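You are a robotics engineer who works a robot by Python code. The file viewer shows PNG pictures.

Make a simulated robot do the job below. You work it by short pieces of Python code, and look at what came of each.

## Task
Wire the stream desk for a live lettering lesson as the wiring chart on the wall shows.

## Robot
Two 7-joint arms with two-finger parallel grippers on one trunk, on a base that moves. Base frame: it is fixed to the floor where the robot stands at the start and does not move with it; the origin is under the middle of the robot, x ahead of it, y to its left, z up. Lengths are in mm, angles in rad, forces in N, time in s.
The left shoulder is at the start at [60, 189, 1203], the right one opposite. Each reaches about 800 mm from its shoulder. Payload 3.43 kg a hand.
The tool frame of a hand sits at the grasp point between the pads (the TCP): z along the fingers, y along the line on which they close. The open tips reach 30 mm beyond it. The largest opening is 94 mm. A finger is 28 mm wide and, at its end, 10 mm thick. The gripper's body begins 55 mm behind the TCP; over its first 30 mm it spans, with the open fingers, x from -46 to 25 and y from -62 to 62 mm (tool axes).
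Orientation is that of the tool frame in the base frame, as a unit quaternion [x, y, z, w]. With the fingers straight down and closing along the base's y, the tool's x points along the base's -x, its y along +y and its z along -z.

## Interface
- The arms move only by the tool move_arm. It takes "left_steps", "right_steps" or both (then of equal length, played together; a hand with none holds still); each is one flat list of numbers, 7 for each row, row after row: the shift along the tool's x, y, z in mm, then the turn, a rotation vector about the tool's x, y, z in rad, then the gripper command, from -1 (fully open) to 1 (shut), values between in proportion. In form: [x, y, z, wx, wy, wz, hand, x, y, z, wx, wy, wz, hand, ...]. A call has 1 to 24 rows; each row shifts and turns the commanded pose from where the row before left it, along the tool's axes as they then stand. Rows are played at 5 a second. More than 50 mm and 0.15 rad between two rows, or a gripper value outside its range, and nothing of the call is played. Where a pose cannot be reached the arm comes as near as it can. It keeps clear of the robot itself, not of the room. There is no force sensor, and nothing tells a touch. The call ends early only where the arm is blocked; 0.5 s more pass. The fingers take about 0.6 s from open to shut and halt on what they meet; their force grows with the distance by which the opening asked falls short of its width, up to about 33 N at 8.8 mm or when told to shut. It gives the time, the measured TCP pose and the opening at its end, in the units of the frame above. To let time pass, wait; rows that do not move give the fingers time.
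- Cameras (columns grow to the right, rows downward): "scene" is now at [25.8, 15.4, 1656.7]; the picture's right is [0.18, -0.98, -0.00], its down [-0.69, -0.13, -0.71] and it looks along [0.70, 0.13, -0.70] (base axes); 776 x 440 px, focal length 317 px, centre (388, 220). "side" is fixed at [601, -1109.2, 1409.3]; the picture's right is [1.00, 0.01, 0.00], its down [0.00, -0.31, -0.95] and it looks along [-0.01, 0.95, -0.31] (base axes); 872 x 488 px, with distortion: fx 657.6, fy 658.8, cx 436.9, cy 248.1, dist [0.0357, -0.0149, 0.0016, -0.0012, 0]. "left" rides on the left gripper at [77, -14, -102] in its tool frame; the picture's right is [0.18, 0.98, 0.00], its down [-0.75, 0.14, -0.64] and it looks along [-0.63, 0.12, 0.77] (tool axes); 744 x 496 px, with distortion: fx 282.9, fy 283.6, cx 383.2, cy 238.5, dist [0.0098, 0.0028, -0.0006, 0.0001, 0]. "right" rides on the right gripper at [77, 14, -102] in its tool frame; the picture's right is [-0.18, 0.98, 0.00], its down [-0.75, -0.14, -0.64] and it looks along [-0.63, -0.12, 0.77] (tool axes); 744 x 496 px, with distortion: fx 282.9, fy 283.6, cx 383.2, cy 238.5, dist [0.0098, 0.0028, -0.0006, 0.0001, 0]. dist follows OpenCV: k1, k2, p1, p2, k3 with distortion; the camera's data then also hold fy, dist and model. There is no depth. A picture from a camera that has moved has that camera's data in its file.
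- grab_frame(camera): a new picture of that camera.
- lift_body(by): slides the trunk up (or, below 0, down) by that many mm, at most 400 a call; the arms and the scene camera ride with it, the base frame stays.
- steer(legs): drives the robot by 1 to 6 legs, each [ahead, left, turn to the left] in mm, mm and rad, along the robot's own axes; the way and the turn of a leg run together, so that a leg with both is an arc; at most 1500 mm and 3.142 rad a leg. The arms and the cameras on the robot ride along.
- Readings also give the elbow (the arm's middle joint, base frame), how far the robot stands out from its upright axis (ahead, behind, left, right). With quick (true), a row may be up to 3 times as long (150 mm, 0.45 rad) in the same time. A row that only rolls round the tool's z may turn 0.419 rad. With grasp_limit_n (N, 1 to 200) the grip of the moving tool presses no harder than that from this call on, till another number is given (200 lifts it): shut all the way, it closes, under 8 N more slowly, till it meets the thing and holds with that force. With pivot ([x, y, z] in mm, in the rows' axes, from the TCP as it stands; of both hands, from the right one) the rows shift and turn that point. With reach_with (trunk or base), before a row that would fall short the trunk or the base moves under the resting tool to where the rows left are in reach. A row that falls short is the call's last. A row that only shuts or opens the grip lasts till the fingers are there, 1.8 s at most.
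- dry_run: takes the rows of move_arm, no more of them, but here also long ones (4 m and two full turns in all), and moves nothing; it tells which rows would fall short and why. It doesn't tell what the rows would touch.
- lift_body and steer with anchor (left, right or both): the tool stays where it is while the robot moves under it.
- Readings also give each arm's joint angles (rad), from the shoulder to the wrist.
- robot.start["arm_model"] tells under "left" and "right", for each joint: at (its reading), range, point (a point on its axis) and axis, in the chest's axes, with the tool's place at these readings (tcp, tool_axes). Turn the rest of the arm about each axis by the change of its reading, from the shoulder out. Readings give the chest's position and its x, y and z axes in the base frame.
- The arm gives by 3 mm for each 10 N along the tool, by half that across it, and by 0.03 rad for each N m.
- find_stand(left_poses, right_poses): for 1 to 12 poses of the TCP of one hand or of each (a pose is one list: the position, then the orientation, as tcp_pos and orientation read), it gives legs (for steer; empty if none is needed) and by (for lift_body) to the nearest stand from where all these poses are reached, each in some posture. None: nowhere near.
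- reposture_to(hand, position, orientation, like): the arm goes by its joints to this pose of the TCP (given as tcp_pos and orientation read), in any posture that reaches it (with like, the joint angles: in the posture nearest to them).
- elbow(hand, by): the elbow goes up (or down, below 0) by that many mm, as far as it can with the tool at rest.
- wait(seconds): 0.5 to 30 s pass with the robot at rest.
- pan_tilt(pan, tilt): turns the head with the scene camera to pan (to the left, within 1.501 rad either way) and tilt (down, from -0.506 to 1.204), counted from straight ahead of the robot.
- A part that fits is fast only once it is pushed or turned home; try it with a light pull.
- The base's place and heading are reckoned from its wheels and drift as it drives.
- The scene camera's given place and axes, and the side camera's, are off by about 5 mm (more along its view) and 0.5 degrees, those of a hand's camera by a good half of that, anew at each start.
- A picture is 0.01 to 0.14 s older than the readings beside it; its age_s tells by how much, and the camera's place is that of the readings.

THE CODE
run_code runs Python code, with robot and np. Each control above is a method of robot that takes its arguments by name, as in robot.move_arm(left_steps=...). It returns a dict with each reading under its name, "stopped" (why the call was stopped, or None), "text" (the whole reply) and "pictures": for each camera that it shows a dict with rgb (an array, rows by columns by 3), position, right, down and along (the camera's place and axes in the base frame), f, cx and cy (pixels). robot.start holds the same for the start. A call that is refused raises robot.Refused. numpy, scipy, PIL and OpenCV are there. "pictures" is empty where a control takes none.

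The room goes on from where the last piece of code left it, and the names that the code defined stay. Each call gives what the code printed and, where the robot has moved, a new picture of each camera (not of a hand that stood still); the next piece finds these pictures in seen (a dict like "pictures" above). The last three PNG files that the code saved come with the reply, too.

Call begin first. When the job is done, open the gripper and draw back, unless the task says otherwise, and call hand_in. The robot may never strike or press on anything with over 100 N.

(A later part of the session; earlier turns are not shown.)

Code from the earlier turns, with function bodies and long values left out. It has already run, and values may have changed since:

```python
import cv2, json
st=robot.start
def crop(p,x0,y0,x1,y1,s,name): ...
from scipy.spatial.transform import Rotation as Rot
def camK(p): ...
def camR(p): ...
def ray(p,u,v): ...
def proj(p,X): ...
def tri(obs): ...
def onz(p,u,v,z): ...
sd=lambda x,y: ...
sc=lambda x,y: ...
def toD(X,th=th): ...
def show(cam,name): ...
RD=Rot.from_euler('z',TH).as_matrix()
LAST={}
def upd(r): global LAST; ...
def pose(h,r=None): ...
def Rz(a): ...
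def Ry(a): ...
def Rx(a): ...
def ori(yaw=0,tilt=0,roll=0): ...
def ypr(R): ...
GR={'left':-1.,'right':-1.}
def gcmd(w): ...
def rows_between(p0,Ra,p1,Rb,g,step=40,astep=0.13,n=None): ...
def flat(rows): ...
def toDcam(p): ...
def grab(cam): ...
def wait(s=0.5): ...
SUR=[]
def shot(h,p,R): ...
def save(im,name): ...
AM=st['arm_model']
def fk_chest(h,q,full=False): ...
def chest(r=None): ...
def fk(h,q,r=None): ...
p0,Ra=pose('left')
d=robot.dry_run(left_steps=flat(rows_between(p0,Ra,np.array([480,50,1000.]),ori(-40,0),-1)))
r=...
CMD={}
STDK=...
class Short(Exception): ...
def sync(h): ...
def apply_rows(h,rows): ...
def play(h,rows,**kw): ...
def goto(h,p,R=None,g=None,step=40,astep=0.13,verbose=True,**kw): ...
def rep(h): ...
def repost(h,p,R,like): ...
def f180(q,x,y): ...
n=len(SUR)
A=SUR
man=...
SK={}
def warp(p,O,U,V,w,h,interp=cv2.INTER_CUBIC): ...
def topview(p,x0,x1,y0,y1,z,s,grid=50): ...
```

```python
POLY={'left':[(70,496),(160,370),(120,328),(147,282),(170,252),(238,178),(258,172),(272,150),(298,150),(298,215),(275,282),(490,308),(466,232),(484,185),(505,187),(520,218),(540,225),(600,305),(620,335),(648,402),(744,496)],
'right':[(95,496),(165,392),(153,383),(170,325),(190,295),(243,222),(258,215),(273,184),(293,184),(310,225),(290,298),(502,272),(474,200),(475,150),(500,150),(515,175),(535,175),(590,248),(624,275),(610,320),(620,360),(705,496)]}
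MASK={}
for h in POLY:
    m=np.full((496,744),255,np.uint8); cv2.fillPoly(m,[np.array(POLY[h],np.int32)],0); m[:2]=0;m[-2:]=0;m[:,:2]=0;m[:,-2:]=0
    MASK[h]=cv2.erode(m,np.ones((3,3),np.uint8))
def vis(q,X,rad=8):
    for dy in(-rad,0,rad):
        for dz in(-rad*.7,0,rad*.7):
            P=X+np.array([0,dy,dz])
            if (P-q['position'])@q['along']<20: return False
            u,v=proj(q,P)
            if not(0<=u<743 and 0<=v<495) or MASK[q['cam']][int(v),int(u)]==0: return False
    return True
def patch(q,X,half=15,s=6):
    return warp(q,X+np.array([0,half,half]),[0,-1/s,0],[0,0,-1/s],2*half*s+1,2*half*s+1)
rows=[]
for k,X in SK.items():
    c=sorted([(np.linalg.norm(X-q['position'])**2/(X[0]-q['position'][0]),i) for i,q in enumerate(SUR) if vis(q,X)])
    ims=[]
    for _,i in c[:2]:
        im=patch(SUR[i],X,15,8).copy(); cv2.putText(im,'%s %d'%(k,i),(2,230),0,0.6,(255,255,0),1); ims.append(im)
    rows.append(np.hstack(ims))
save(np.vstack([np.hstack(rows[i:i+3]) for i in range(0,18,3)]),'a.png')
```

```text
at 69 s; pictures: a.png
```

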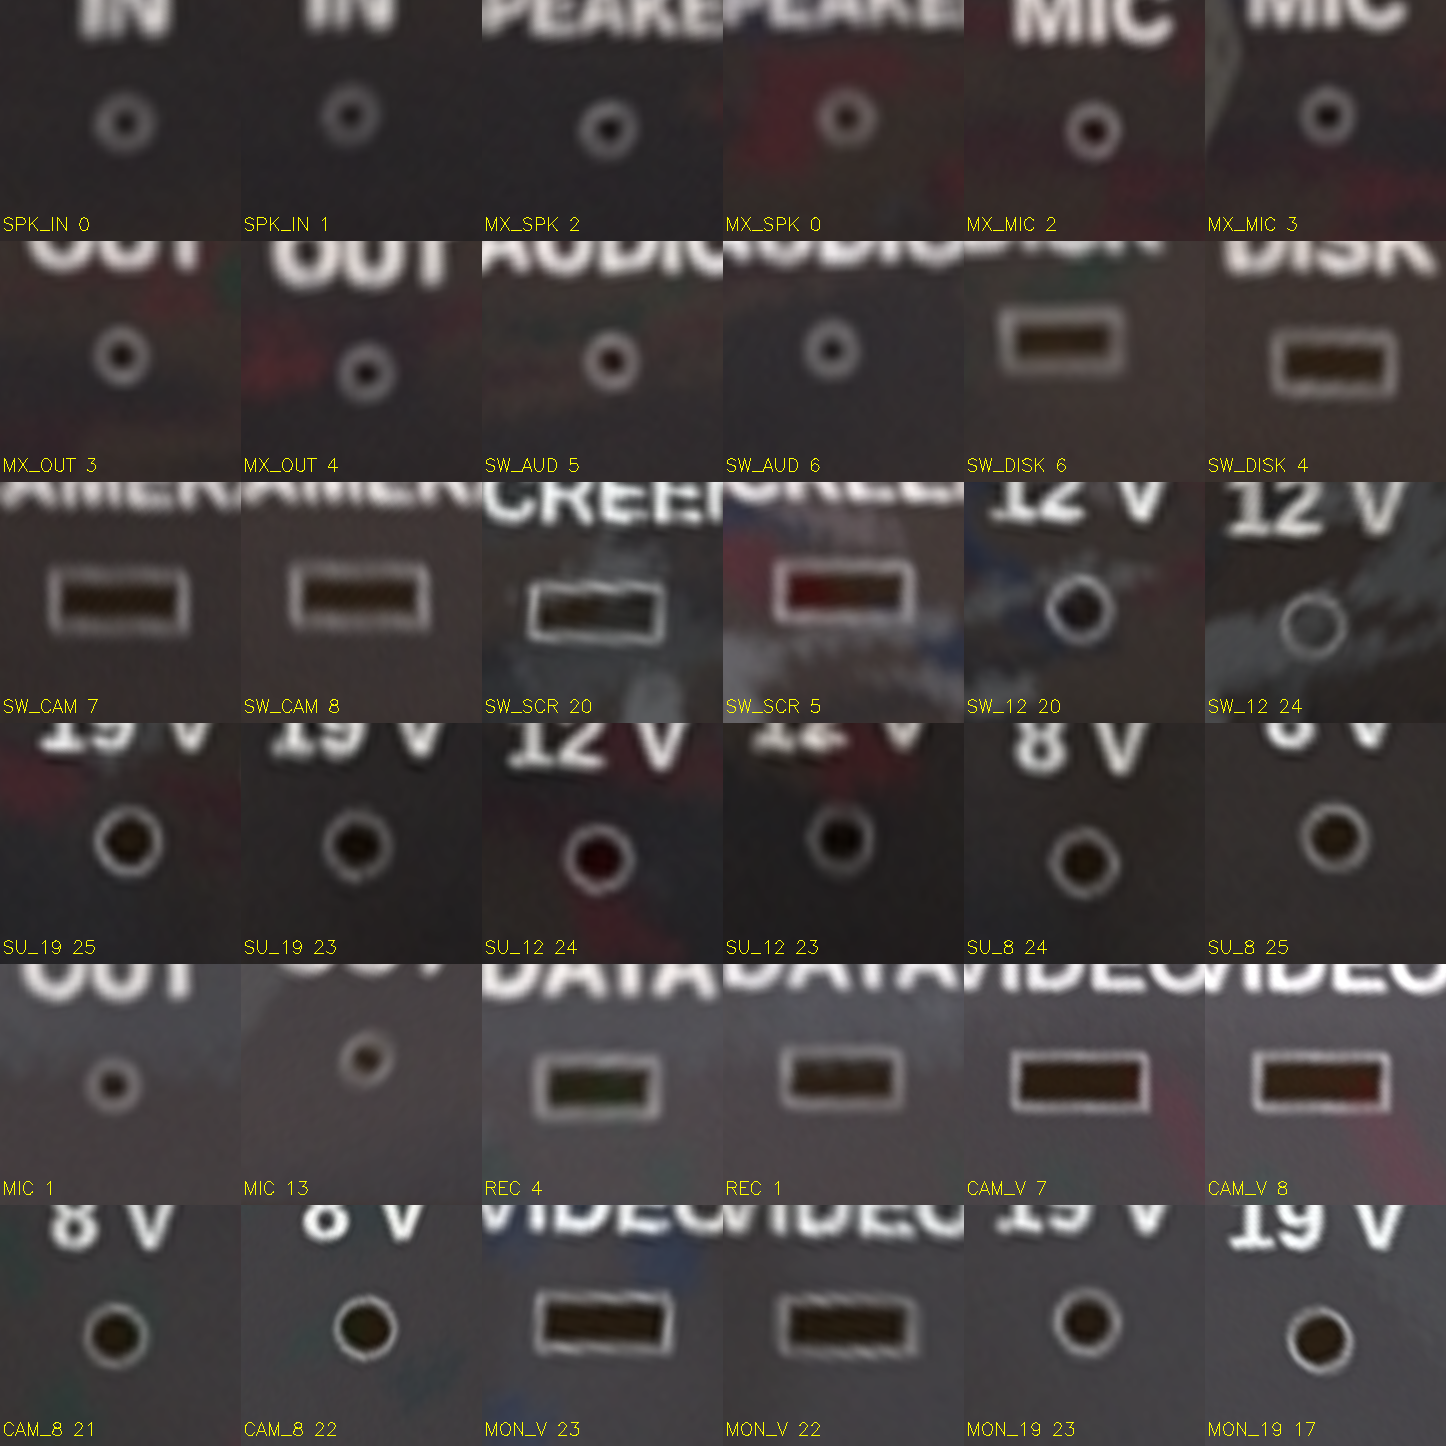

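```python
from scipy.optimize import least_squares
from scipy.sparse import lil_matrix
KIND={k:('aud' if k in('SPK_IN','MX_SPK','MX_MIC','MX_OUT','SW_AUD','MIC') else 'usb' if k in('SW_DISK','REC') else 'hdmi' if k in('SW_CAM','SW_SCR','CAM_V','MON_V') else 'pow') for k in SK}
def template(kind,s,sig):
    hw,hh={'aud':(5,5),'pow':(6,6),'usb':(9,5.5),'hdmi':(10,5.5)}[kind]
    y,z=np.meshgrid(np.arange(-int(hw*s),int(hw*s)+1)/s,np.arange(-int(hh*s),int(hh*s)+1)/s)
    if kind in('aud','pow'): d=np.hypot(y,z)-{'aud':2.55,'pow':3.55}[kind]
    else: d=np.maximum(np.abs(y)-{'usb':6.85,'hdmi':7.85}[kind],np.abs(z)-3.1)
    t=np.where(np.abs(d)<0.5,1.,np.where(d<0,-0.15,0.)).astype('f4')
    return cv2.GaussianBlur(t,(0,0),sig*s)
def subpix(m):
    _,mx,_,(u,v)=cv2.minMaxLoc(m)
    if not(0<u<m.shape[1]-1 and 0<v<m.shape[0]-1): return u,v,0
    du=0.5*(m[v,u-1]-m[v,u+1])/(m[v,u-1]-2*m[v,u]+m[v,u+1]); dv=0.5*(m[v-1,u]-m[v+1,u])/(m[v-1,u]-2*m[v,u]+m[v+1,u])
    return u+du,v+dv,mx
def detect(q,k,X=None,rng=6,s=5):
    X=SK[k] if X is None else X
    dist=(X-q['position'])@q['along']; sig=0.8*dist/283
    t=template(KIND[k],s,max(sig,0.25)); th,tw=t.shape
    W=tw+2*rng*s;H=th+2*rng*s
    im=warp(q,X+np.array([0,(W-1)/2/s,(H-1)/2/s]),[0,-1/s,0],[0,0,-1/s],W,H).astype('f4').mean(2)
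    u,v,mx=subpix(cv2.matchTemplate(im,t,cv2.TM_CCOEFF_NORMED))
    P=X+np.array([0,-(u/s-rng),-(v/s-rng)])
    return proj(q,P),mx,P
OBS=[]
for i,q in enumerate(SUR):
    for k,X in SK.items():
        d=X-q['position']
        if vis(q,X,10) and d[0]/np.linalg.norm(d)>0.5 and d@q['along']<330:
            uv,sc_,P=detect(q,k)
            if sc_>0.75: OBS.append((i,k,uv))
print(len(OBS))
sift=cv2.SIFT_create(contrastThreshold=0.015)
FE=[sift.detectAndCompute(cv2.cvtColor(q['rgb'],cv2.COLOR_RGB2GRAY),cv2.erode(MASK[q['cam']],np.ones((9,9),np.uint8))) for q in SUR]
print([len(f[0]) for f in FE])
par={}
def find(a):
    while par.setdefault(a,a)!=a: a=par[a]
    return a
bf=cv2.BFMatcher()
for i in range(len(SUR)):
    for j in range(i):
        if np.linalg.norm(SUR[i]['position']-SUR[j]['position'])>260: continue
        for m,m2 in bf.knnMatch(FE[i][1],FE[j][1],k=2):
            if m.distance<0.7*m2.distance and FE[i][0][m.queryIdx].size<8:
                a=FE[i][0][m.queryIdx].pt;b=FE[j][0][m.trainIdx].pt
                X,e=tri([(SUR[i],*a),(SUR[j],*b)])
                if np.abs(e).max()<3 and 780<X[2]<1100 and 330<X[0]<800: par[find((i,a))]=find((j,b))
from collections import defaultdict
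tr=defaultdict(list)
for a in list(par): tr[find(a)].append(a)
TR=[t for t in tr.values() if len({i for i,_ in t})==len(t) and len(t)>=3]
print(len(TR))
```

```text
124
[498, 794, 498, 923, 1312, 1056, 792, 886, 962, 918, 894, 713, 699, 885, 962, 798, 947, 1088, 1104, 873, 1033, 1014, 891, 699, 521, 753]
661
at 69 s; pictures: none, as the robot has not moved
```

```python
# nominal mounts from averages
NOM={}
for h in('left','right'):
    qs=[q for q in SUR if q['cam']==h]
    NOM[h]=(np.array([77,-14 if h=='left' else 14,-102.]),Rot.from_matrix([q['tcp'][1].T@camR(q) for q in qs]).mean().as_matrix())
    print(h,np.mean([q['tcp'][1].T@(q['position']-q['tcp'][0]) for q in qs],0),np.std([q['tcp'][1].T@(q['position']-q['tcp'][0]) for q in qs],0))
def norm_uv(q,uv):
    K,d=camK(q); return cv2.undistortPoints(np.array([[uv]],float),K,d)[0,0]
def build():
    keys=list(SK); pts=[SK[k] for k in keys]; ob=[(i,keys.index(k),*norm_uv(SUR[i],uv),1/0.2) for i,k,uv in OBS]
    for t in TR:
        X,e=tri([(SUR[i],*uv) for i,uv in t])
        ds=np.array([(X-SUR[i]['position'])/np.linalg.norm(X-SUR[i]['position']) for i,_ in t])
        if np.abs(e).max()<5 and (ds@ds.T).min()<0.99:
            pts.append(X); ob+=[(i,len(pts)-1,*norm_uv(SUR[i],uv),1/0.5) for i,uv in t]
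    return keys,np.array(pts),np.array(ob)
keys,pts,ob=build(); print(pts.shape,ob.shape)
def BA(pts,ob,sp=0.7,sr=0.002,iters=25):
    N=len(SUR); vi=ob[:,0].astype(int); pi=ob[:,1].astype(int)
    P0=np.array([q['position'] for q in SUR]); Rc0=np.array([camR(q) for q in SUR]); hi=np.array([q['cam']=='right' for q in SUR]).astype(int)
    def un(x): return x[:12].reshape(2,6),x[12:12+6*N].reshape(N,6),x[12+6*N:].reshape(-1,3)
    def cams(x):
        he,dv,X=un(x)
        return P0+np.einsum('nij,nj->ni',Rc0,he[hi,:3])+dv[:,:3], Rot.from_rotvec(dv[:,3:]/300).as_matrix()@Rc0@Rot.from_rotvec(he[hi,3:]/300).as_matrix()
    def f(x):
        he,dv,X=un(x); P,R=cams(x)
        Xc=np.einsum('nji,nj->ni',R[vi],X[pi]-P[vi])
        e=(Xc[:,:2]/Xc[:,2:]-ob[:,2:4])*283*ob[:,4:5]
        n=np.linalg.norm(e,axis=1,keepdims=True)+1e-9; e=e*np.sqrt(4*np.log1p(n*n/4))/n
        return np.r_[e.ravel(),(dv/np.array([sp]*3+[sr*300]*3)).ravel(),(he/np.array([3,3,3,1.6,1.6,1.6])).ravel()]
    x=np.r_[np.zeros(12+6*N),pts.ravel()]
    M=len(ob); S=lil_matrix((2*M+6*N+12,len(x)),dtype=int)
    for m in range(M):
        for cols in (slice(6*hi[vi[m]],6*hi[vi[m]]+6),slice(12+6*vi[m],18+6*vi[m]),slice(12+6*N+3*pi[m],15+6*N+3*pi[m])): S[2*m:2*m+2,cols]=1
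    for j in range(6*N): S[2*M+j,12+j]=1
    for j in range(12): S[2*M+6*N+j,j]=1
    from scipy.optimize._numdiff import approx_derivative,group_columns
    from scipy.sparse.linalg import spsolve
    import scipy.sparse as sps
    S=S.tocsr(); g=group_columns(S); lam=1e-3; r=f(x)
    for it in range(iters):
        J=approx_derivative(f,x,method='2-point',abs_step=1e-4,sparsity=(S,g)); H=(J.T@J).tocsc()
        while lam<1e5:
            dx=spsolve(H+lam*sps.identity(len(x),format='csc'),-J.T@r); r2=f(x+dx)
            if r2@r2<r@r: x=x+dx;r=r2;lam/=3;break
            lam*=5
    print('cost',r@r,'n',len(r))
    return un(x),cams(x),r
(he,dv,XB),(PB,RB),res=BA(pts,ob,1.0,0.003)
print(he); print(dv); print(dv.std(0))
for k,X in zip(keys,XB): print(k,X)
print(np.median(np.abs(res[:2*len(OBS)]))*0.2)
```

```text
left [  76.97  -14.75 -101.83] [0.89 1.14 0.96]
right [  77.39   14.76 -100.55] [0.84 1.05 0.96]
(466, 3) (2042, 5)
cost 1330.6214743230914 n 4252
[[-2.58 -1.23  3.09  0.45 -1.49  0.36]
 [ 0.58  0.16 -1.24 -1.61 -1.97 -0.37]]
[[-0.82  0.16  0.07  0.27  0.31  0.19]
 [-0.39 -1.02 -0.14 -0.56  0.16 -0.48]
 [-0.13  0.05  0.41  0.2  -0.18 -0.58]
 [ 0.29  0.12 -0.97 -0.2   0.16  0.35]
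 [ 0.59 -0.    0.24  0.05  0.27 -0.04]
 [ 1.54  0.98 -0.72 -0.15  0.62 -0.01]
 [-1.62 -0.92  0.28  0.09  0.28 -0.79]
 [ 0.42  0.36 -0.31  0.   -0.29 -0.08]
 [-0.76  1.02  0.5  -0.15 -0.03 -0.16]
 [ 0.43  0.53 -0.33  0.35 -0.05  0.86]
 [ 0.16 -1.47 -0.58  0.33  0.29  0.33]
 [-0.28  0.72  0.86 -0.07 -0.44 -0.33]
 [ 0.49  0.67 -0.51  0.19 -0.12  0.17]
 [ 0.41 -0.43  0.19 -0.4  -0.05 -0.  ]
 [ 0.4  -0.28 -0.03  0.36  0.71  0.13]
 [-0.9  -0.31  0.62  0.11 -1.   -0.23]
 [-0.04 -0.17  0.69  0.16 -0.17 -0.01]
 [-0.49 -0.83  0.34 -0.01 -0.43 -0.5 ]
 [-0.43  0.29 -0.12  0.18  0.36 -0.02]
 [ 0.54  0.57 -0.49 -0.16 -0.07 -0.03]
 [ 0.06 -0.44  0.07 -0.02  0.3  -0.3 ]
 [-0.91 -0.12  0.25  0.07 -0.23 -0.15]
 [ 0.01 -0.33 -0.46 -0.27  0.07 -0.01]
 [-0.36  0.5  -0.11  0.07  0.48 -0.1 ]
 [ 1.53 -0.33  1.1  -0.39 -0.65  0.55]
 [ 0.35  0.82 -0.76  0.22 -0.1   0.13]]
[0.7  0.63 0.52 0.24 0.38 0.34]
SPK_IN [691.56 180.75 842.11]
MX_SPK [690.65  85.85 842.06]
MX_MIC [690.23  35.9  841.86]
MX_OUT [689.75 -14.02 841.91]
SW_AUD [ 688.63 -108.82  841.91]
SW_DISK [ 688.08 -163.71  841.81]
SW_CAM [ 687.62 -218.62  841.87]
SW_SCR [ 687.05 -273.46  841.83]
SW_12 [ 686.42 -328.31  841.72]
SU_19 [ 685.14 -443.14  841.72]
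SU_12 [ 684.51 -498.03  841.69]
SU_8 [ 683.86 -552.91  841.73]
MIC [691.21 140.79 927.01]
REC [689.63 -29.09 926.78]
CAM_V [ 687.62 -218.68  926.69]
CAM_8 [ 687.06 -272.47  926.65]
MON_V [ 685.12 -466.21  926.44]
MON_19 [ 684.2 -529.9  926.6]
0.040052735935446344
at 69 s; pictures: none, as the robot has not moved
```

```python
HE={'left':he[0].copy(),'right':he[1].copy()}
for k,X in zip(keys,XB): SK[k]=X.copy()
def setcam(q,P,R):
    q=dict(q); q['position']=np.array(P); q['right'],q['down'],q['along']=R.T; return q
RAW=list(SUR)
CAL=[setcam(q,PB[i],RB[i]) for i,q in enumerate(RAW)]
# camera in tool frame (calibrated)
CT={h:(NOM[h][0]+NOM[h][1]@HE[h][:3], NOM[h][1]@Rot.from_rotvec(HE[h][3:]/300).as_matrix()) for h in HE}
print(CT)
def look(h):
    q=grab(h); R=camR(q)
    P=q['position']+R@HE[h][:3]; R=R@Rot.from_rotvec(HE[h][3:]/300).as_matrix()
    p,Rt=q['tcp']; P2=p+Rt@CT[h][0]; R2=Rt@CT[h][1]
    q=setcam(q,(P+P2)/2,Rot.from_matrix([R,R2]).mean().as_matrix()); q['w']=LAST[h+'_grip_width']; q['cmd']=CMD[h]; return q
def toolof(q):
    R=camR(q)@CT[q['cam']][1].T; return q['position']-R@CT[q['cam']][0],R
A_=np.array(list(SK.values())); pl=np.linalg.lstsq(np.c_[np.ones(18),A_[:,1],A_[:,2]-842],A_[:,0],rcond=None)[0]; print(pl*[1,1000,1000])
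zz=XB[18:]; dz=zz[(zz[:,2]<804)&(zz[:,0]<680)]; print(len(dz),np.percentile(dz[:,2],[10,25,50,75,90]))
goto('right',[450,-400,1000],ori(0,0)); wait(); OV2=look('right')
goto('left',[450,-30,1000],ori(0,0)); wait(); OV1=look('left')
goto('left',[440,-100,880],ori(0,0)); wait(); G1=look('left')
goto('left',[420,-100,870],ori(-60,15)); wait(); G2=look('left')
save(topview(OV1,330,720,-300,250,804,2.5),'a.png')
save(topview(OV2,330,720,-680,-130,804,2.5),'b.png')
save(np.hstack([G1['rgb'][::-1,::-1],G2['rgb'][::-1,::-1]]),'c.png')
```

```text
{'left': (array([ 75.5 , -16.34, -98.84]), array([[ 0.18, -0.75, -0.63],
       [ 0.98,  0.14,  0.11],
       [ 0.  , -0.64,  0.77]])), 'right': (array([  77.56,   14.7 , -103.06]), array([[-0.19, -0.75, -0.63],
       [ 0.98, -0.14, -0.13],
       [ 0.01, -0.65,  0.76]]))}
[689.8   10.46   0.9 ]
37 [797.2  799.11 800.26 802.35 802.91]
right p [ 448.41 -399.47  999.1 ] err [-1.59  0.53 -0.9 ] ypr [0.23 0.4  0.12] w 93.7 q [ 0.07  0.61  0.04  2.09  0.01  0.4  -0.08] t 70.1
left p [ 447.96  -30.84 1000.6 ] err [-2.04 -0.84  0.6 ] ypr [0.12 0.18 0.19] w 93.8 q [-0.09  0.52  0.21  1.98 -0.    0.43  0.1 ] t 71.6
left p [ 439.06 -100.08  879.7 ] err [-0.94 -0.08 -0.3 ] ypr [ 0.12  0.08 -0.14] w 93.8 q [-0.28  0.82  0.32  1.81  0.    0.18  0.29] t 73.4
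left p [ 420.53 -100.62  869.7 ] err [ 0.53 -0.62 -0.3 ] ypr [-60.3   15.02  -0.05] w 93.8 q [-0.18  0.12  1.57  1.08  0.79  0.29 -1.62] t 76.1
at 77 s; pictures: scene, right, left, side, a.png, b.png, c.png
```

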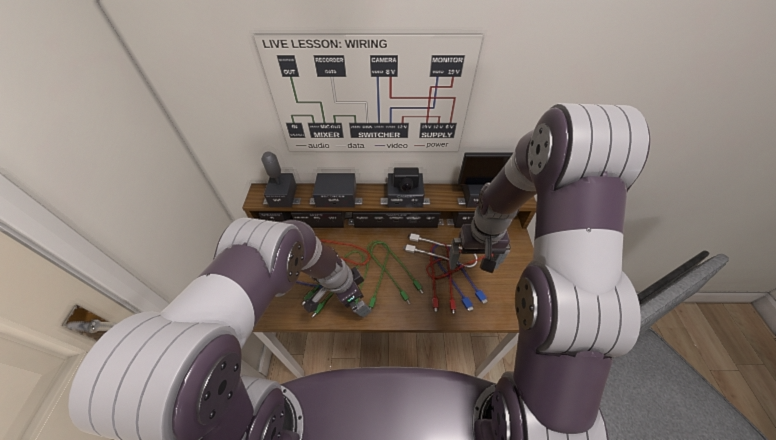

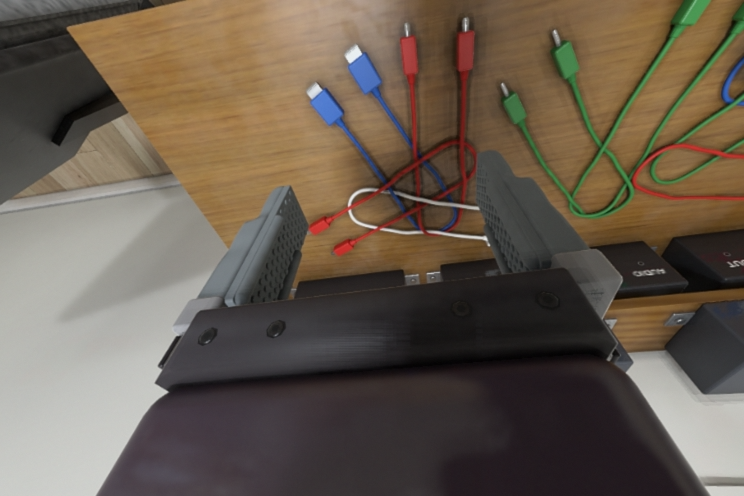

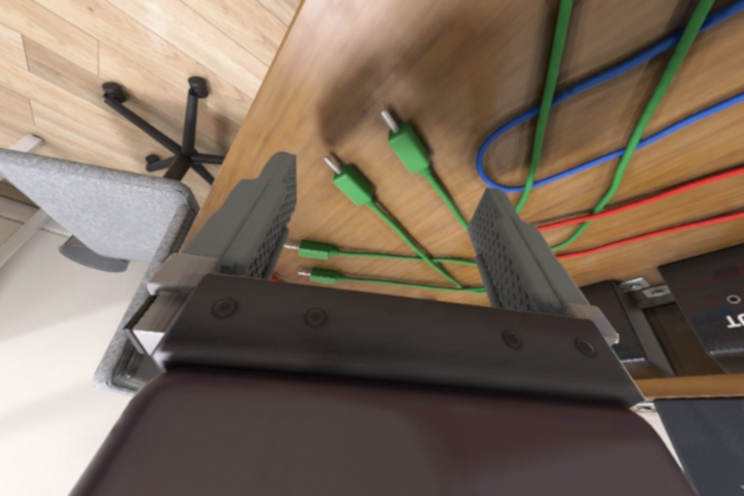

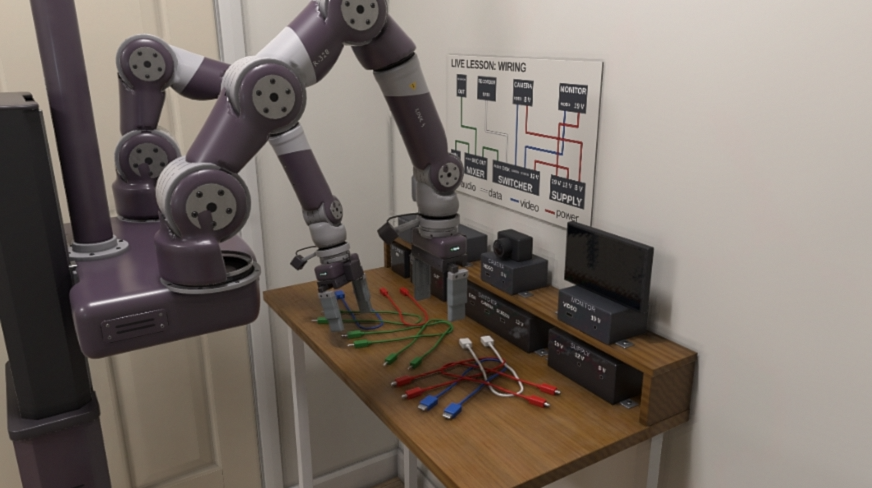

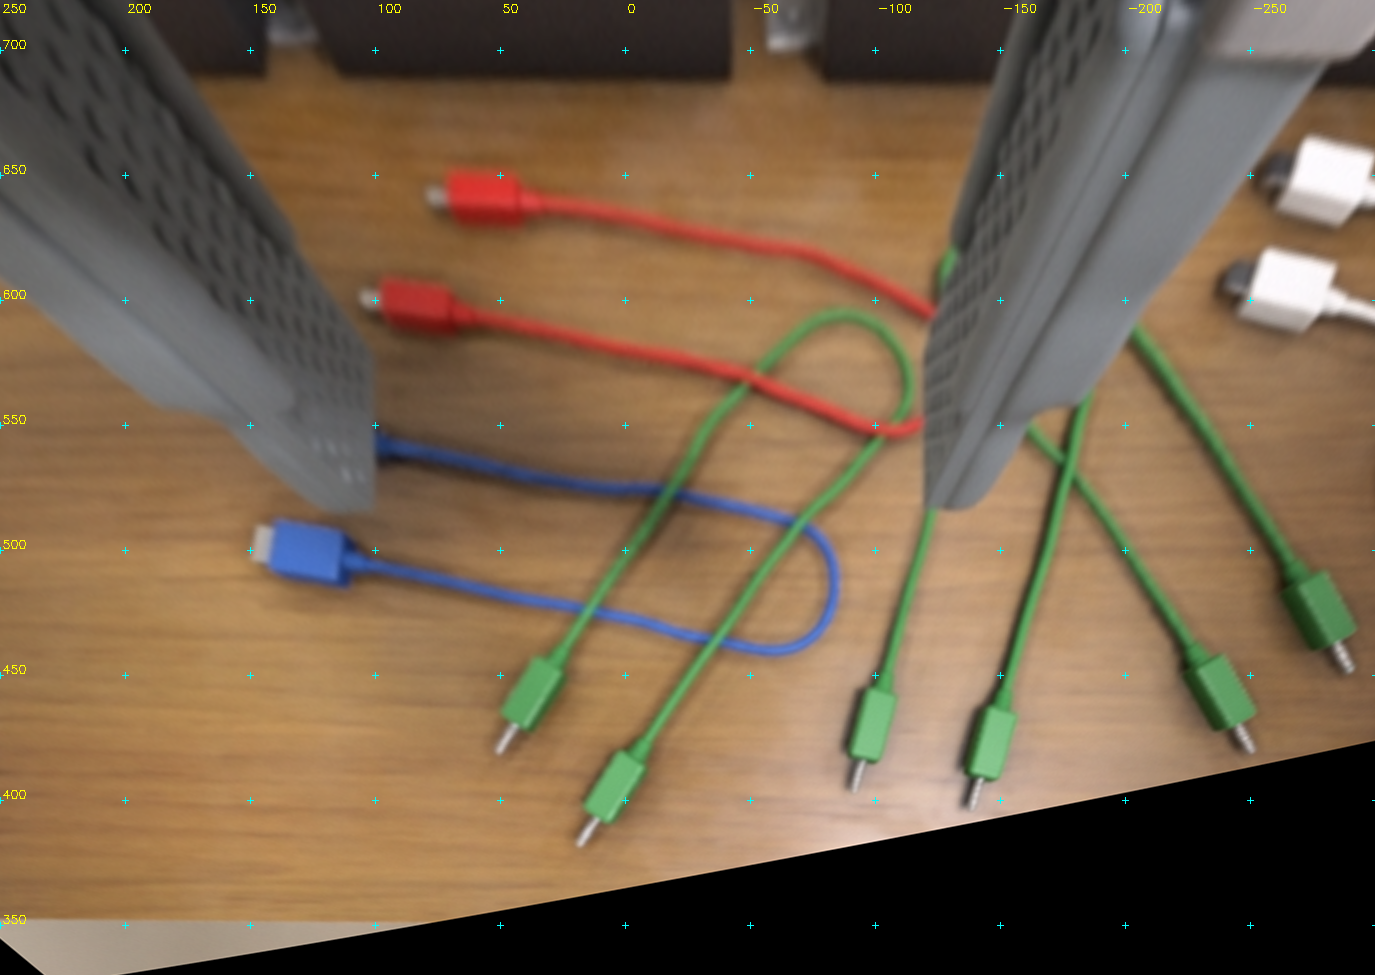

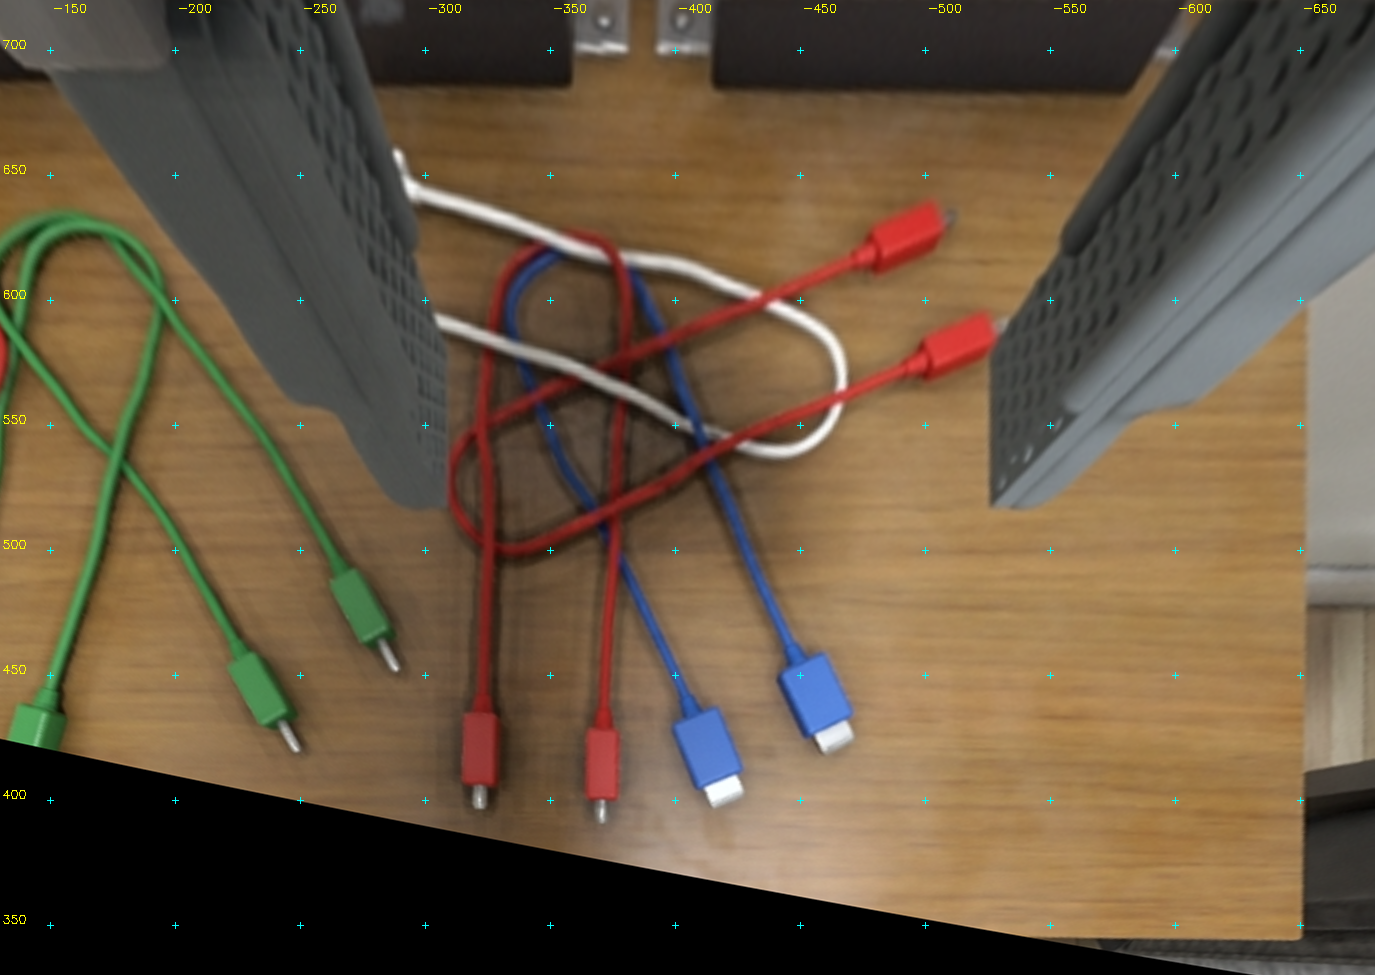

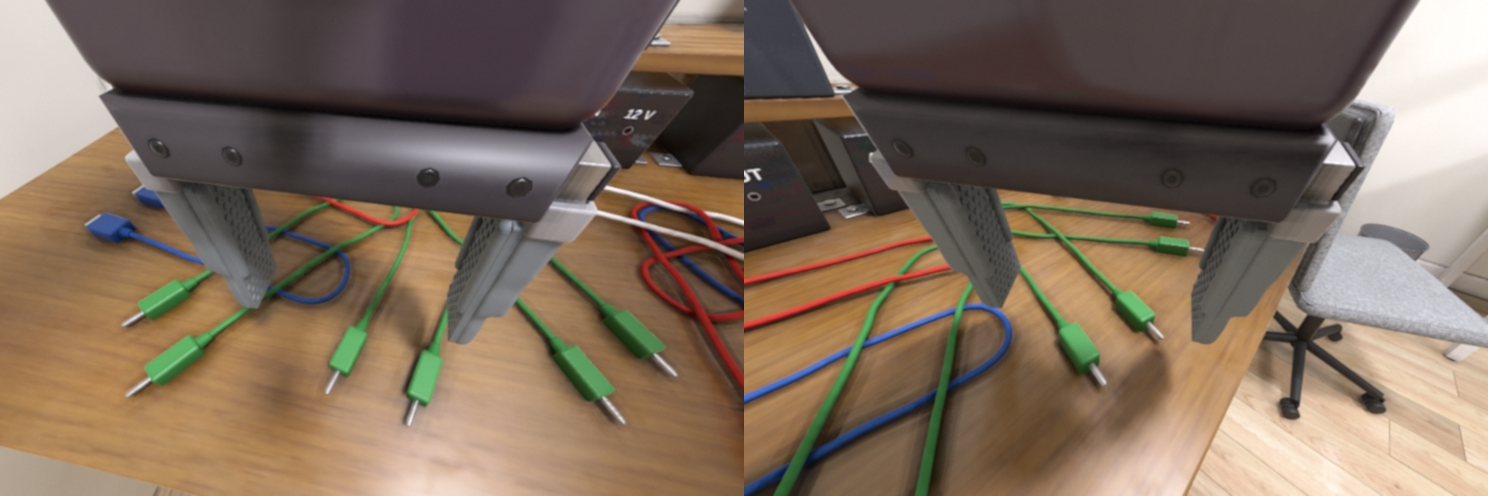

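```python
def planeX(y): return 689.8+0.01046*y
def front(q,y0,y1,z0,z1,s):
    return warp(q,[planeX(y1),y1,z1],[-0.01046/s,-1/s,0],[0,0,-1/s],int((y1-y0)*s),int((z1-z0)*s))
for i,(y0,y1) in [(3,(-30,100)),(6,(-200,-90)),(6,(20,100)),(25,(-560,-420)),(20,(-300,-100)),(0,(160,200))]:
    im=front(CAL[i],y0,y1,790,815,10).astype(float); pr=(im[...,0]-im[...,2]).mean(1); l=im.mean((1,2))
    g=np.convolve(l,[1]*5+[0]+[-1]*5,'same'); g[:10]=0;g[-10:]=0; print(i,815-np.argmax(g)/10)
def vcam(q,C,half=25,s=10,up=(0,0,1)):
    d=np.array(C,float)-q['position']; d/=np.linalg.norm(d); r_=np.cross(d,up); r_/=np.linalg.norm(r_); dn=np.cross(d,r_)
    O=np.array(C,float)-half*r_-half*dn; n=int(2*half*s)
    return warp(q,O,r_/s,dn/s,n,n).copy(),(O,r_/s,dn/s)
ims=[vcam(q,C,30,6)[0] for q,C in [(CAL[3],[598,86,806]),(CAL[2],[598,86,806]),(CAL[0],[545,122,806]),(CAL[2],[545,122,806]),(G1,[425,-97,806]),(G2,[425,-97,806]),(G1,[402,5,806]),(G1,[440,-238,806]),(CAL[20],[603,-260,806]),(CAL[5],[603,-260,806]),(CAL[6],[603,-260,806]),(CAL[25],[603,-260,806])]]
save(np.vstack([np.hstack(ims[i:i+4]) for i in(0,4,8)]),'a.png')
```

```text
3 802.0
6 802.1
6 802.4
25 801.6
20 801.9
0 801.7
at 77 s; pictures: a.png
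```

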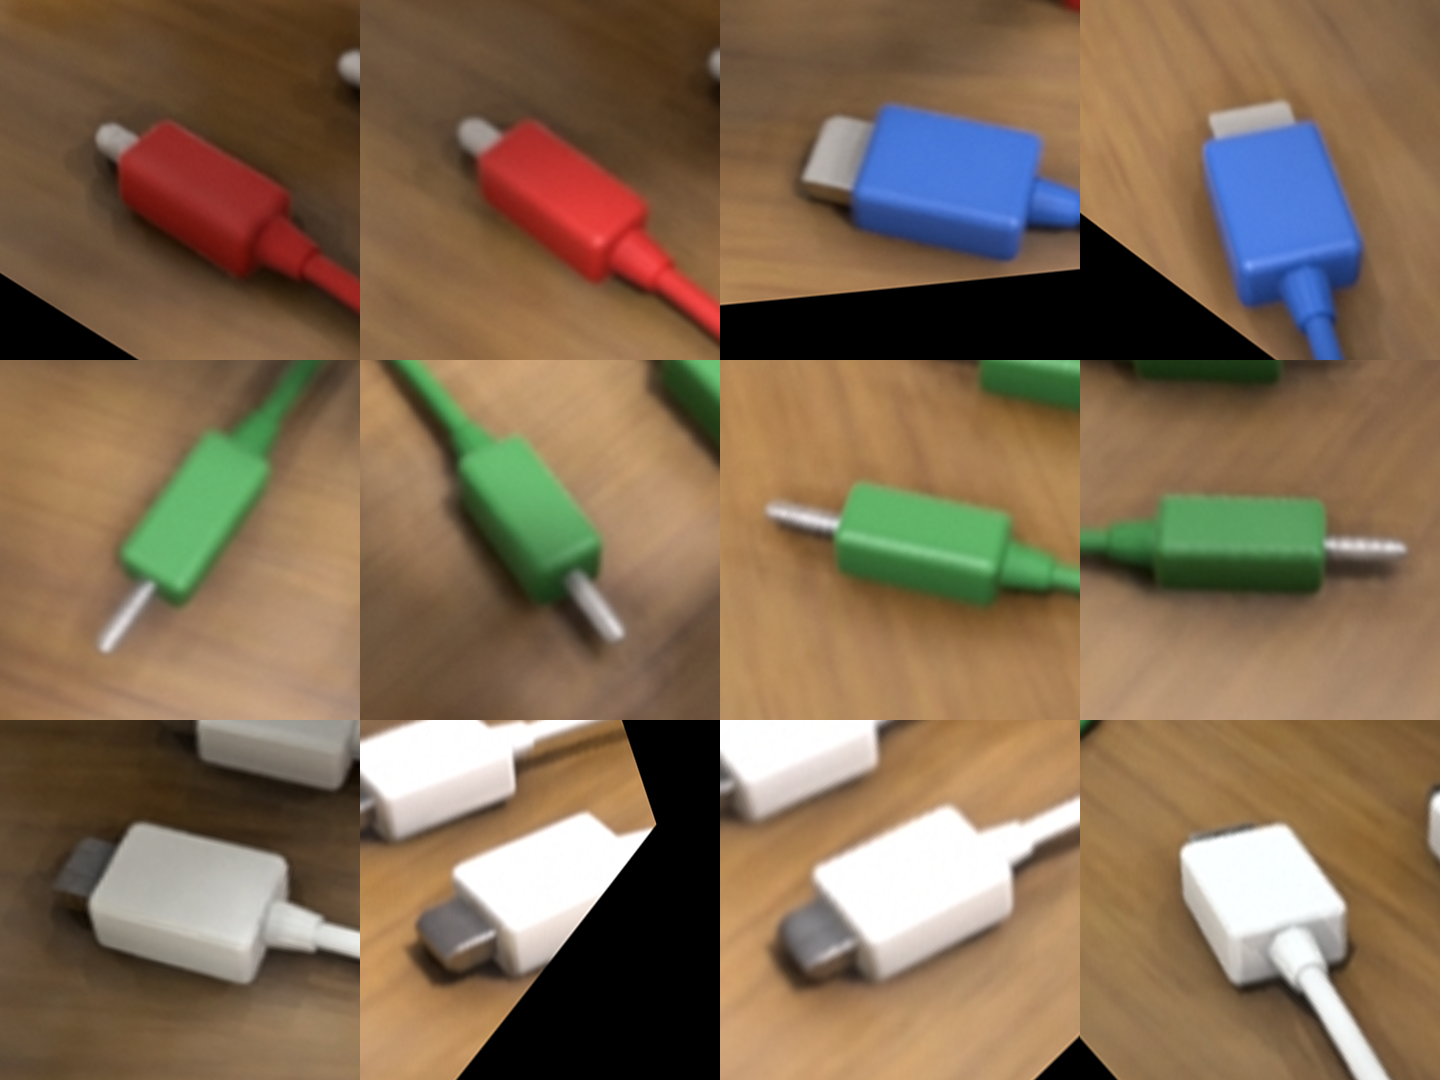

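```python
from scipy.spatial import ConvexHull
from scipy.ndimage import map_coordinates, gaussian_filter1d
DESK=801.9
DIM={'aud':[28,12,12,14.],'pow':[28,13,12,9.5],'hdmi':[28,21,11,9.5],'usb':[28,20,12,12.]}
def fib(n):
    i=np.arange(n)+.5; z=1-2*i/n; a=np.pi*(1+5**.5)*i; r=np.sqrt(1-z*z); return np.c_[r*np.cos(a),r*np.sin(a),z]
SPH=np.vstack([fib(60),np.eye(3),-np.eye(3)]); CIR=np.c_[np.zeros(24),np.cos(np.arange(24)*np.pi/12),np.sin(np.arange(24)*np.pi/12)]
SG=np.array([[a,b,c] for a in(-1,1) for b in(-1,1) for c in(-1,1)],float)
def parts(kind,d=None):
    L,W,H,Lp=DIM[kind] if d is None else d; r=1.5
    body=((SG*(np.array([L,W,H])/2-r)+[-L/2,0,0])[:,None]+r*SPH[None]).reshape(-1,3)
    if kind in('aud','pow'):
        a=1.75 if kind=='aud' else 2.75
        pin=np.vstack([CIR*a,CIR*a+[Lp-1.5,0,0],CIR*(a-0.9)+[Lp,0,0]])
    else:
        w=7 if kind=='hdmi' else 6; rc=np.array([[0,a,b] for a in(-1,1) for b in(-1,1)],float)
        pin=np.vstack([rc*[0,w,2.25],rc*[0,w,2.25]+[Lp-1.5,0,0],rc*[0,w-.9,1.35]+[Lp,0,0]])
    rel=np.vstack([CIR*3.8+[-L,0,0],CIR*2.8+[-L-9,0,0],CIR*2.0+[-L-16,0,0]])
    return [body,pin,rel]
SCO={'aud':[-1,1.2,-0.2],'pow':[1,-1.5,0.2],'hdmi':[-0.7,-0.3,1],'usb':[0,0,1]}
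def fproj(q,X):
    Xc=(X-q['position'])@np.array([q['right'],q['down'],q['along']]).T; d=q.get('dist',np.zeros(5))
    x=Xc[:,0]/Xc[:,2];y=Xc[:,1]/Xc[:,2]; r2=x*x+y*y; f=1+d[0]*r2+d[1]*r2*r2
    return np.c_[q['f']*(x*f+2*d[2]*x*y+d[3]*(r2+2*x*x))+q['cx'],q.get('fy',q['f'])*(y*f+d[2]*(r2+2*y*y)+2*d[3]*x*y)+q['cy']]
def silh(q,kind,P,R,d=None,use=(0,1)):
    ps=parts(kind,d); uv=[fproj(q,P+x@R.T) for x in ps]; hs=[ConvexHull(u) for u in uv]; out=[]
    for k in use:
        V=hs[k].vertices; a=uv[k][V]; b=np.roll(a,-1,0); ln=np.linalg.norm(b-a,axis=1); cs=np.r_[0,np.cumsum(ln)]
        s=np.arange(0.3,cs[-1],1.0); j=np.searchsorted(cs,s)-1; t=(s-cs[j])/ln[j]
        pt=a[j]+(b[j]-a[j])*t[:,None]; nn=np.c_[(b-a)[j,1],-(b-a)[j,0]]/ln[j,None]
        ok=np.ones(len(s),bool)
        for m in range(3):
            if m!=k: ok&=(pt@hs[m].equations[:,:2].T+hs[m].equations[:,2]).max(1)>(0.7 if k==0 else 1.2)
        ok&=(pt[:,0]>3)&(pt[:,0]<q['rgb'].shape[1]-4)&(pt[:,1]>3)&(pt[:,1]<q['rgb'].shape[0]-4)
        if q.get('mask') is not None:
            ok[ok]&=q['mask'][pt[ok,1].round().astype(int),pt[ok,0].round().astype(int)]>0
        out.append((k,V[j][ok],np.roll(V,-1)[j][ok],t[ok],pt[ok],nn[ok]))
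    return out
def edges(q,kind,k,pt,nn,rng):
    im=q['rgb'].astype('f4')@np.array(SCO[kind] if k==0 else [-0.2,0,1.0],'f4')
    s=np.arange(-rng-1.5,rng+1.51,0.25); xy=pt[:,None]+s[None,:,None]*nn[:,None]
    pr=map_coordinates(im,[xy[...,1],xy[...,0]],order=1,mode='nearest'); g=-gaussian_filter1d(pr,2.0,axis=1,order=1,mode='nearest')*4
    gg=g*np.exp(-0.5*(s/(rng*1.2))**2); j=np.clip(gg[:,6:-6].argmax(1)+6,1,len(s)-2); ii=np.arange(len(j))
    for _ in range(3): j=np.clip(j+(g[ii,j+1]>g[ii,j])-1*(g[ii,j-1]>g[ii,j]),1,len(s)-2)
    den=g[ii,j-1]-2*g[ii,j]+g[ii,j+1]; off=s[j]+0.25*np.clip(0.5*(g[ii,j-1]-g[ii,j+1])/np.minimum(den,-1e-6),-1,1)
    return off,np.clip((g[ii,j]-3)/12,0,1)
def fit(views,kind,model,x0,prior,rngs=(5,4,3,2,1.5,1.5),pinw=0.7,use=(0,1)):
    # model(x)->(P,R,dims); prior(x)->residuals
    x=np.array(x0,float)
    for rng in rngs:
        P,R,d=model(x); data=[]
        for q in views:
            for k,a,b,t,pt,nn in silh(q,kind,P,R,d,use):
                if len(t)==0: continue
                off,w=edges(q,kind,k,pt,nn,rng); data.append((q,k,a,b,t,pt+off[:,None]*nn,nn,np.sqrt(w)*(1 if k==0 else pinw)))
        def f(x):
            P,R,d=model(x); ps=parts(kind,d); e=[]
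            for q,k,a,b,t,tg,nn,w in data:
                X=ps[k][a]*(1-t[:,None])+ps[k][b]*t[:,None]
                r=((fproj(q,P+X@R.T)-tg)*nn).sum(1); c=rng/3
                e.append(w*np.sign(r)*c*np.sqrt(np.log1p((r/c)**2)))
            return np.r_[np.concatenate(e),prior(x)]
        so=least_squares(f,x,max_nfev=15); x=so.x
    n=len(so.fun); return x,np.sqrt(np.mean(so.fun**2)),n
def overlay(q,kind,P,R,d=None,half=30,s=7,extra=()):
    C=P+R@[-8,0,0]; up=(0,0,1) if abs((C-q['position'])[2])/np.linalg.norm(C-q['position'])<0.97 else (1,0,0)
    im,(O,U,V)=vcam(q,C,half,s,up); nrm=np.cross(U,V)
    def pp(X):
        dd=X-q['position']; Y=q['position']+dd*((O-q['position'])@nrm/(dd@nrm))[:,None]-O; return np.c_[Y@U/(U@U),Y@V/(V@V)]
    for x in parts(kind,d)[:2]:
        u=pp(P+x@R.T); V_=u[ConvexHull(u).vertices]; cv2.polylines(im,[(V_*16).astype(np.int32)],True,(255,255,0),1,cv2.LINE_AA,4)
    for X in extra:
        u=pp(np.atleast_2d(X))[0]; cv2.drawMarker(im,(int(round(u[0])),int(round(u[1]))),(0,255,255),cv2.MARKER_CROSS,10,1)
    return im
def tile(ims,nc=4,name='a.png'):
    ims=list(ims); h=max(i.shape[0] for i in ims); w=max(i.shape[1] for i in ims)
    ims=[np.pad(i,((0,h-i.shape[0]),(0,w-i.shape[1]),(0,0))) for i in ims]
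    nc=min(nc,len(ims))
    while len(ims)%nc: ims.append(np.zeros_like(ims[0]))
    save(np.vstack([np.hstack(ims[i:i+nc]) for i in range(0,len(ims),nc)]),name)
for q in CAL+[G1,G2,OV1,OV2]: q['mask']=MASK[q['cam']]
ims=[]
for kind,x0,views in [('pow',[599,96,82],[CAL[i] for i in(0,2,3,5,11,15)]),('hdmi',[547,131,82],[CAL[i] for i in(0,2,11,15,7,12)]),('aud',[416,-95,168],[G1,G2,OV1,CAL[11]]),('usb',[607,-246,72],[CAL[i] for i in(20,6,25,7,19,18)])]:
    mdl=lambda x:(np.array([x[0],x[1],DESK+x[5]/2+x[7]]),Rz(x[2]),x[3:7])
    d0=np.array(DIM[kind])
    x,e,n=fit(views,kind,mdl,x0+list(d0)+[0],lambda x:np.r_[(x[3:7]-d0)*0.2,x[7]*0.5]); print(kind,x,e,n)
    ims+=[overlay(q,kind,*mdl(x),s=6) for q in views[:4]]
tile(ims)
```

```text
pow [598.38  93.94  81.02  27.33  12.54  11.3    9.3   -1.07] 0.20093748987046436 759
hdmi [547.29 127.69  80.64  27.45  19.73  11.49   9.15  -1.05] 0.2502612610172167 698
aud [416.27 -94.76 164.84  26.95  12.07  11.98  13.45  -0.93] 0.3475723200543523 532
usb [ 605.16 -248.84   74.07   27.1    19.81   11.54    8.28    0.37] 0.36191349081785607 704
at 77 s; pictures: a.png
```

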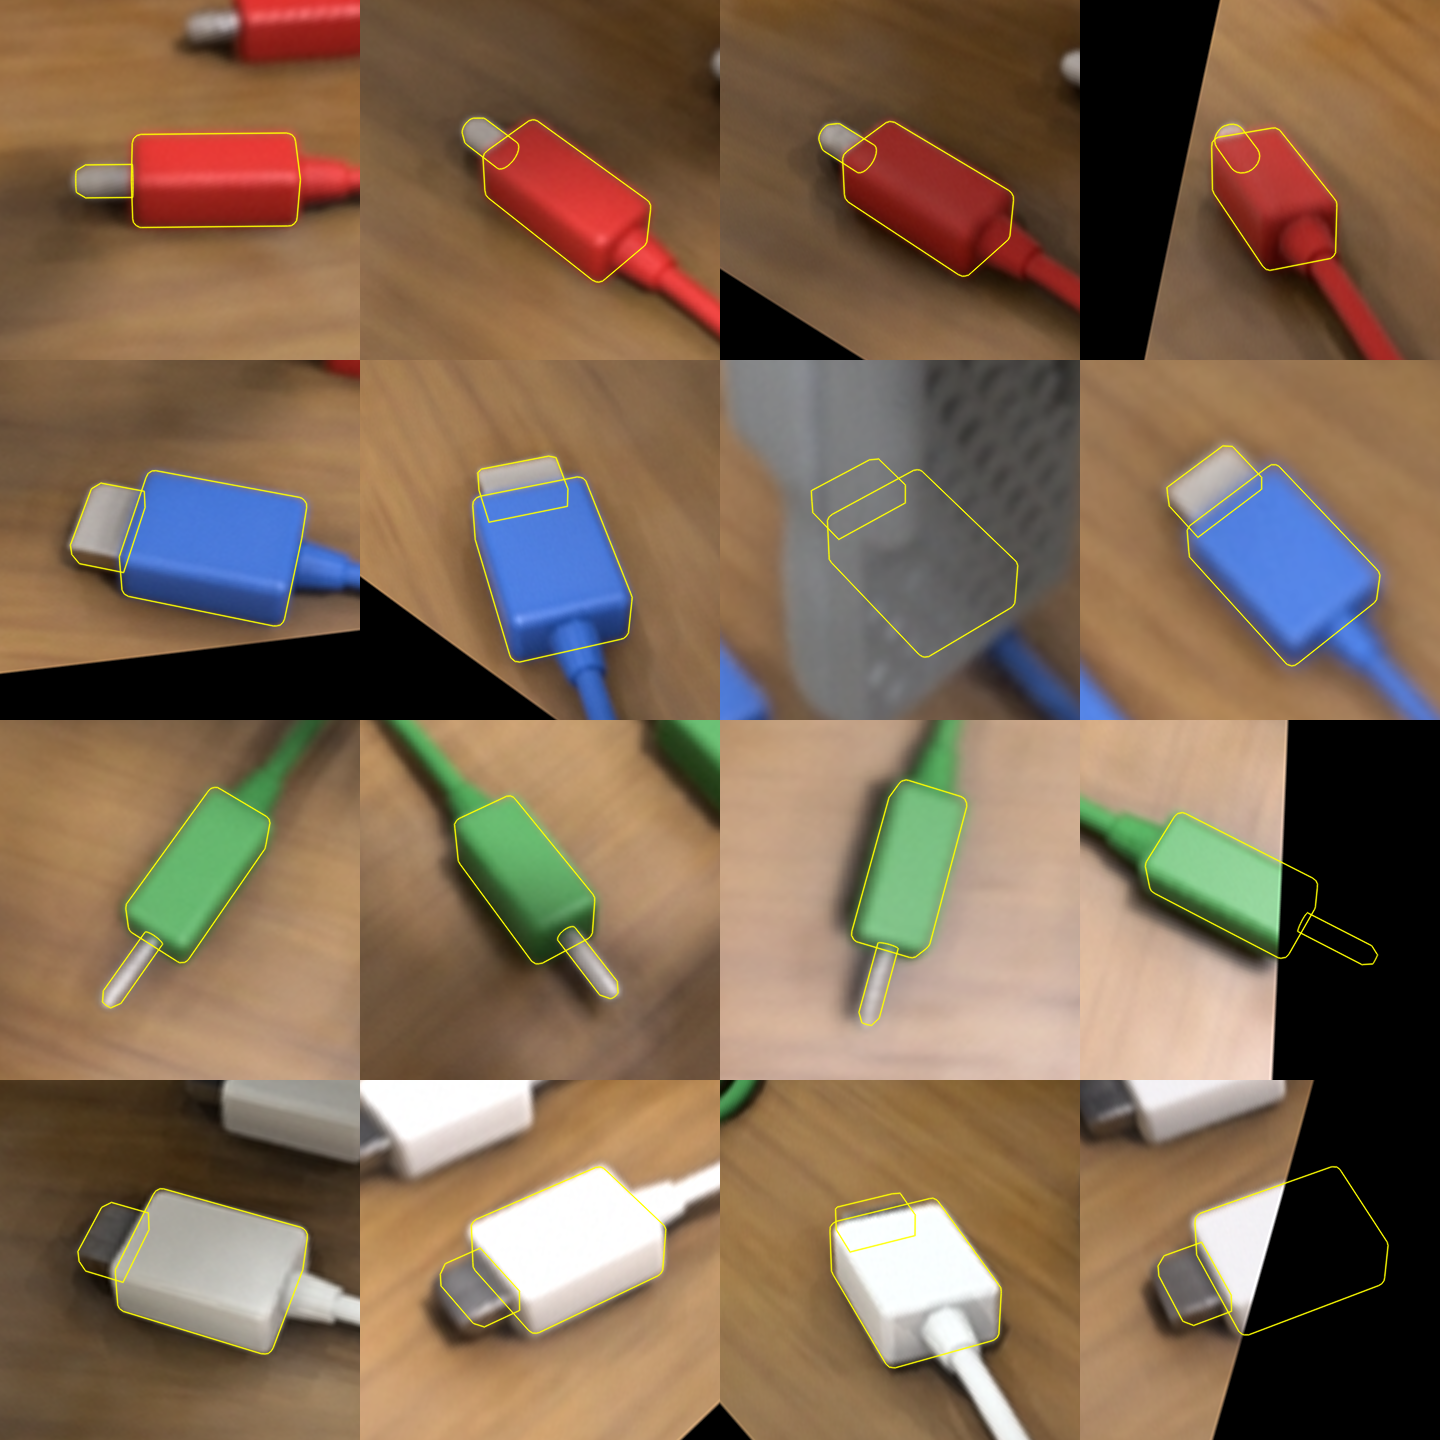

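```python
DIM={'aud':[27.2,12.1,11.7,13.6],'pow':[27.3,12.3,11.5,9.3],'hdmi':[27.4,19.8,11.5,9.2],'usb':[27.2,19.8,11.5,9.3]}
ZP=806.7
def dry(h,p,R,p0=None,Ra=None):
    if p0 is None: p0,Ra=CMD[h]
    rows=rows_between(p0,Ra,np.array(p,float),R,GR[h])
    if len(rows)>24: rows=rows_between(p0,Ra,np.array(p,float),R,GR[h],n=24)
    return robot.dry_run(**{h+'_steps':flat(rows)})['text']
goto('right',[610,-385,870],ori(0,0)); wait(); X1=look('right')
goto('left',[480,-100,930],ori(-30,10));goto('left',[610,-150,880],ori(0,0)); wait(); X2=look('left')
save(topview(X1,480,650,-480,-290,808,7,grid=0),'a.png')
save(topview(X2,510,650,-220,-30,808,6,grid=0),'b.png')
goto('left',[540,-90,900],ori(0,25),g=gcmd(12))
goto('right',[540,-330,930],ori(45,20));print(dry('right',[540,-230,930],ori(90,40)))
goto('right',[540,-230,930],ori(90,40)); wait(); F1=look('right'); F0=look('left')
pL,RL=toolof(F0)
im=warp(F1,pL+[60+60,-10,130],[-1/5,0,0],[0,0,-1/5],1200,900).copy()
for x in(-14,0,14):
    for z in(0,30):
        P=pL+RL@[x,0,z]; cv2.drawMarker(im,(int((pL[0]+120-P[0])*5),int((pL[2]+130-P[2])*5)),(0,255,255),cv2.MARKER_CROSS,10,1)
save(im,'c.png')
```

```text
right p [ 609.07 -383.62  868.4 ] err [-0.93  1.38 -1.6 ] ypr [0.12 0.14 0.08] w 93.7 q [ 0.01  1.31 -0.07  1.21  0.01  0.69 -0.02] t 78.4
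left p [ 480.13 -100.33  929.9 ] err [ 0.13 -0.33 -0.1 ] ypr [-29.78   9.64   0.05] w 93.8 q [-0.23  0.5   0.71  1.58  0.25  0.2  -0.53] t 80.4
left p [ 610.33 -153.24  880.4 ] err [ 0.33 -3.24  0.4 ] ypr [-0.13 -0.19  0.18] w 93.8 q [-0.29  1.24  0.24  0.81 -0.    0.85  0.29] t 82.1
left p [538.69 -90.16 899.7 ] err [-1.31 -0.16 -0.3 ] ypr [ 0.19 24.96  0.35] w 11.6 q [-0.25  0.34  1.35  0.94 -0.92  0.14  1.14] t 84.8
right p [ 540.3  -329.48  931.3 ] err [0.3  0.52 1.3 ] ypr [45.09 20.1  -0.32] w 93.7 q [ 0.    0.7   0.47  1.59  1.1   0.27 -1.84] t 86.6
every row is in reach
right p [ 539.91 -229.16  930.1 ] err [-0.09  0.84  0.1 ] ypr [90.03 40.09 -0.16] w 93.7 q [-0.03  0.85  0.55  1.23  1.06  0.83 -2.42] t 88.4
at 89 s; pictures: scene, right, left, side, a.png, b.png, c.png
```

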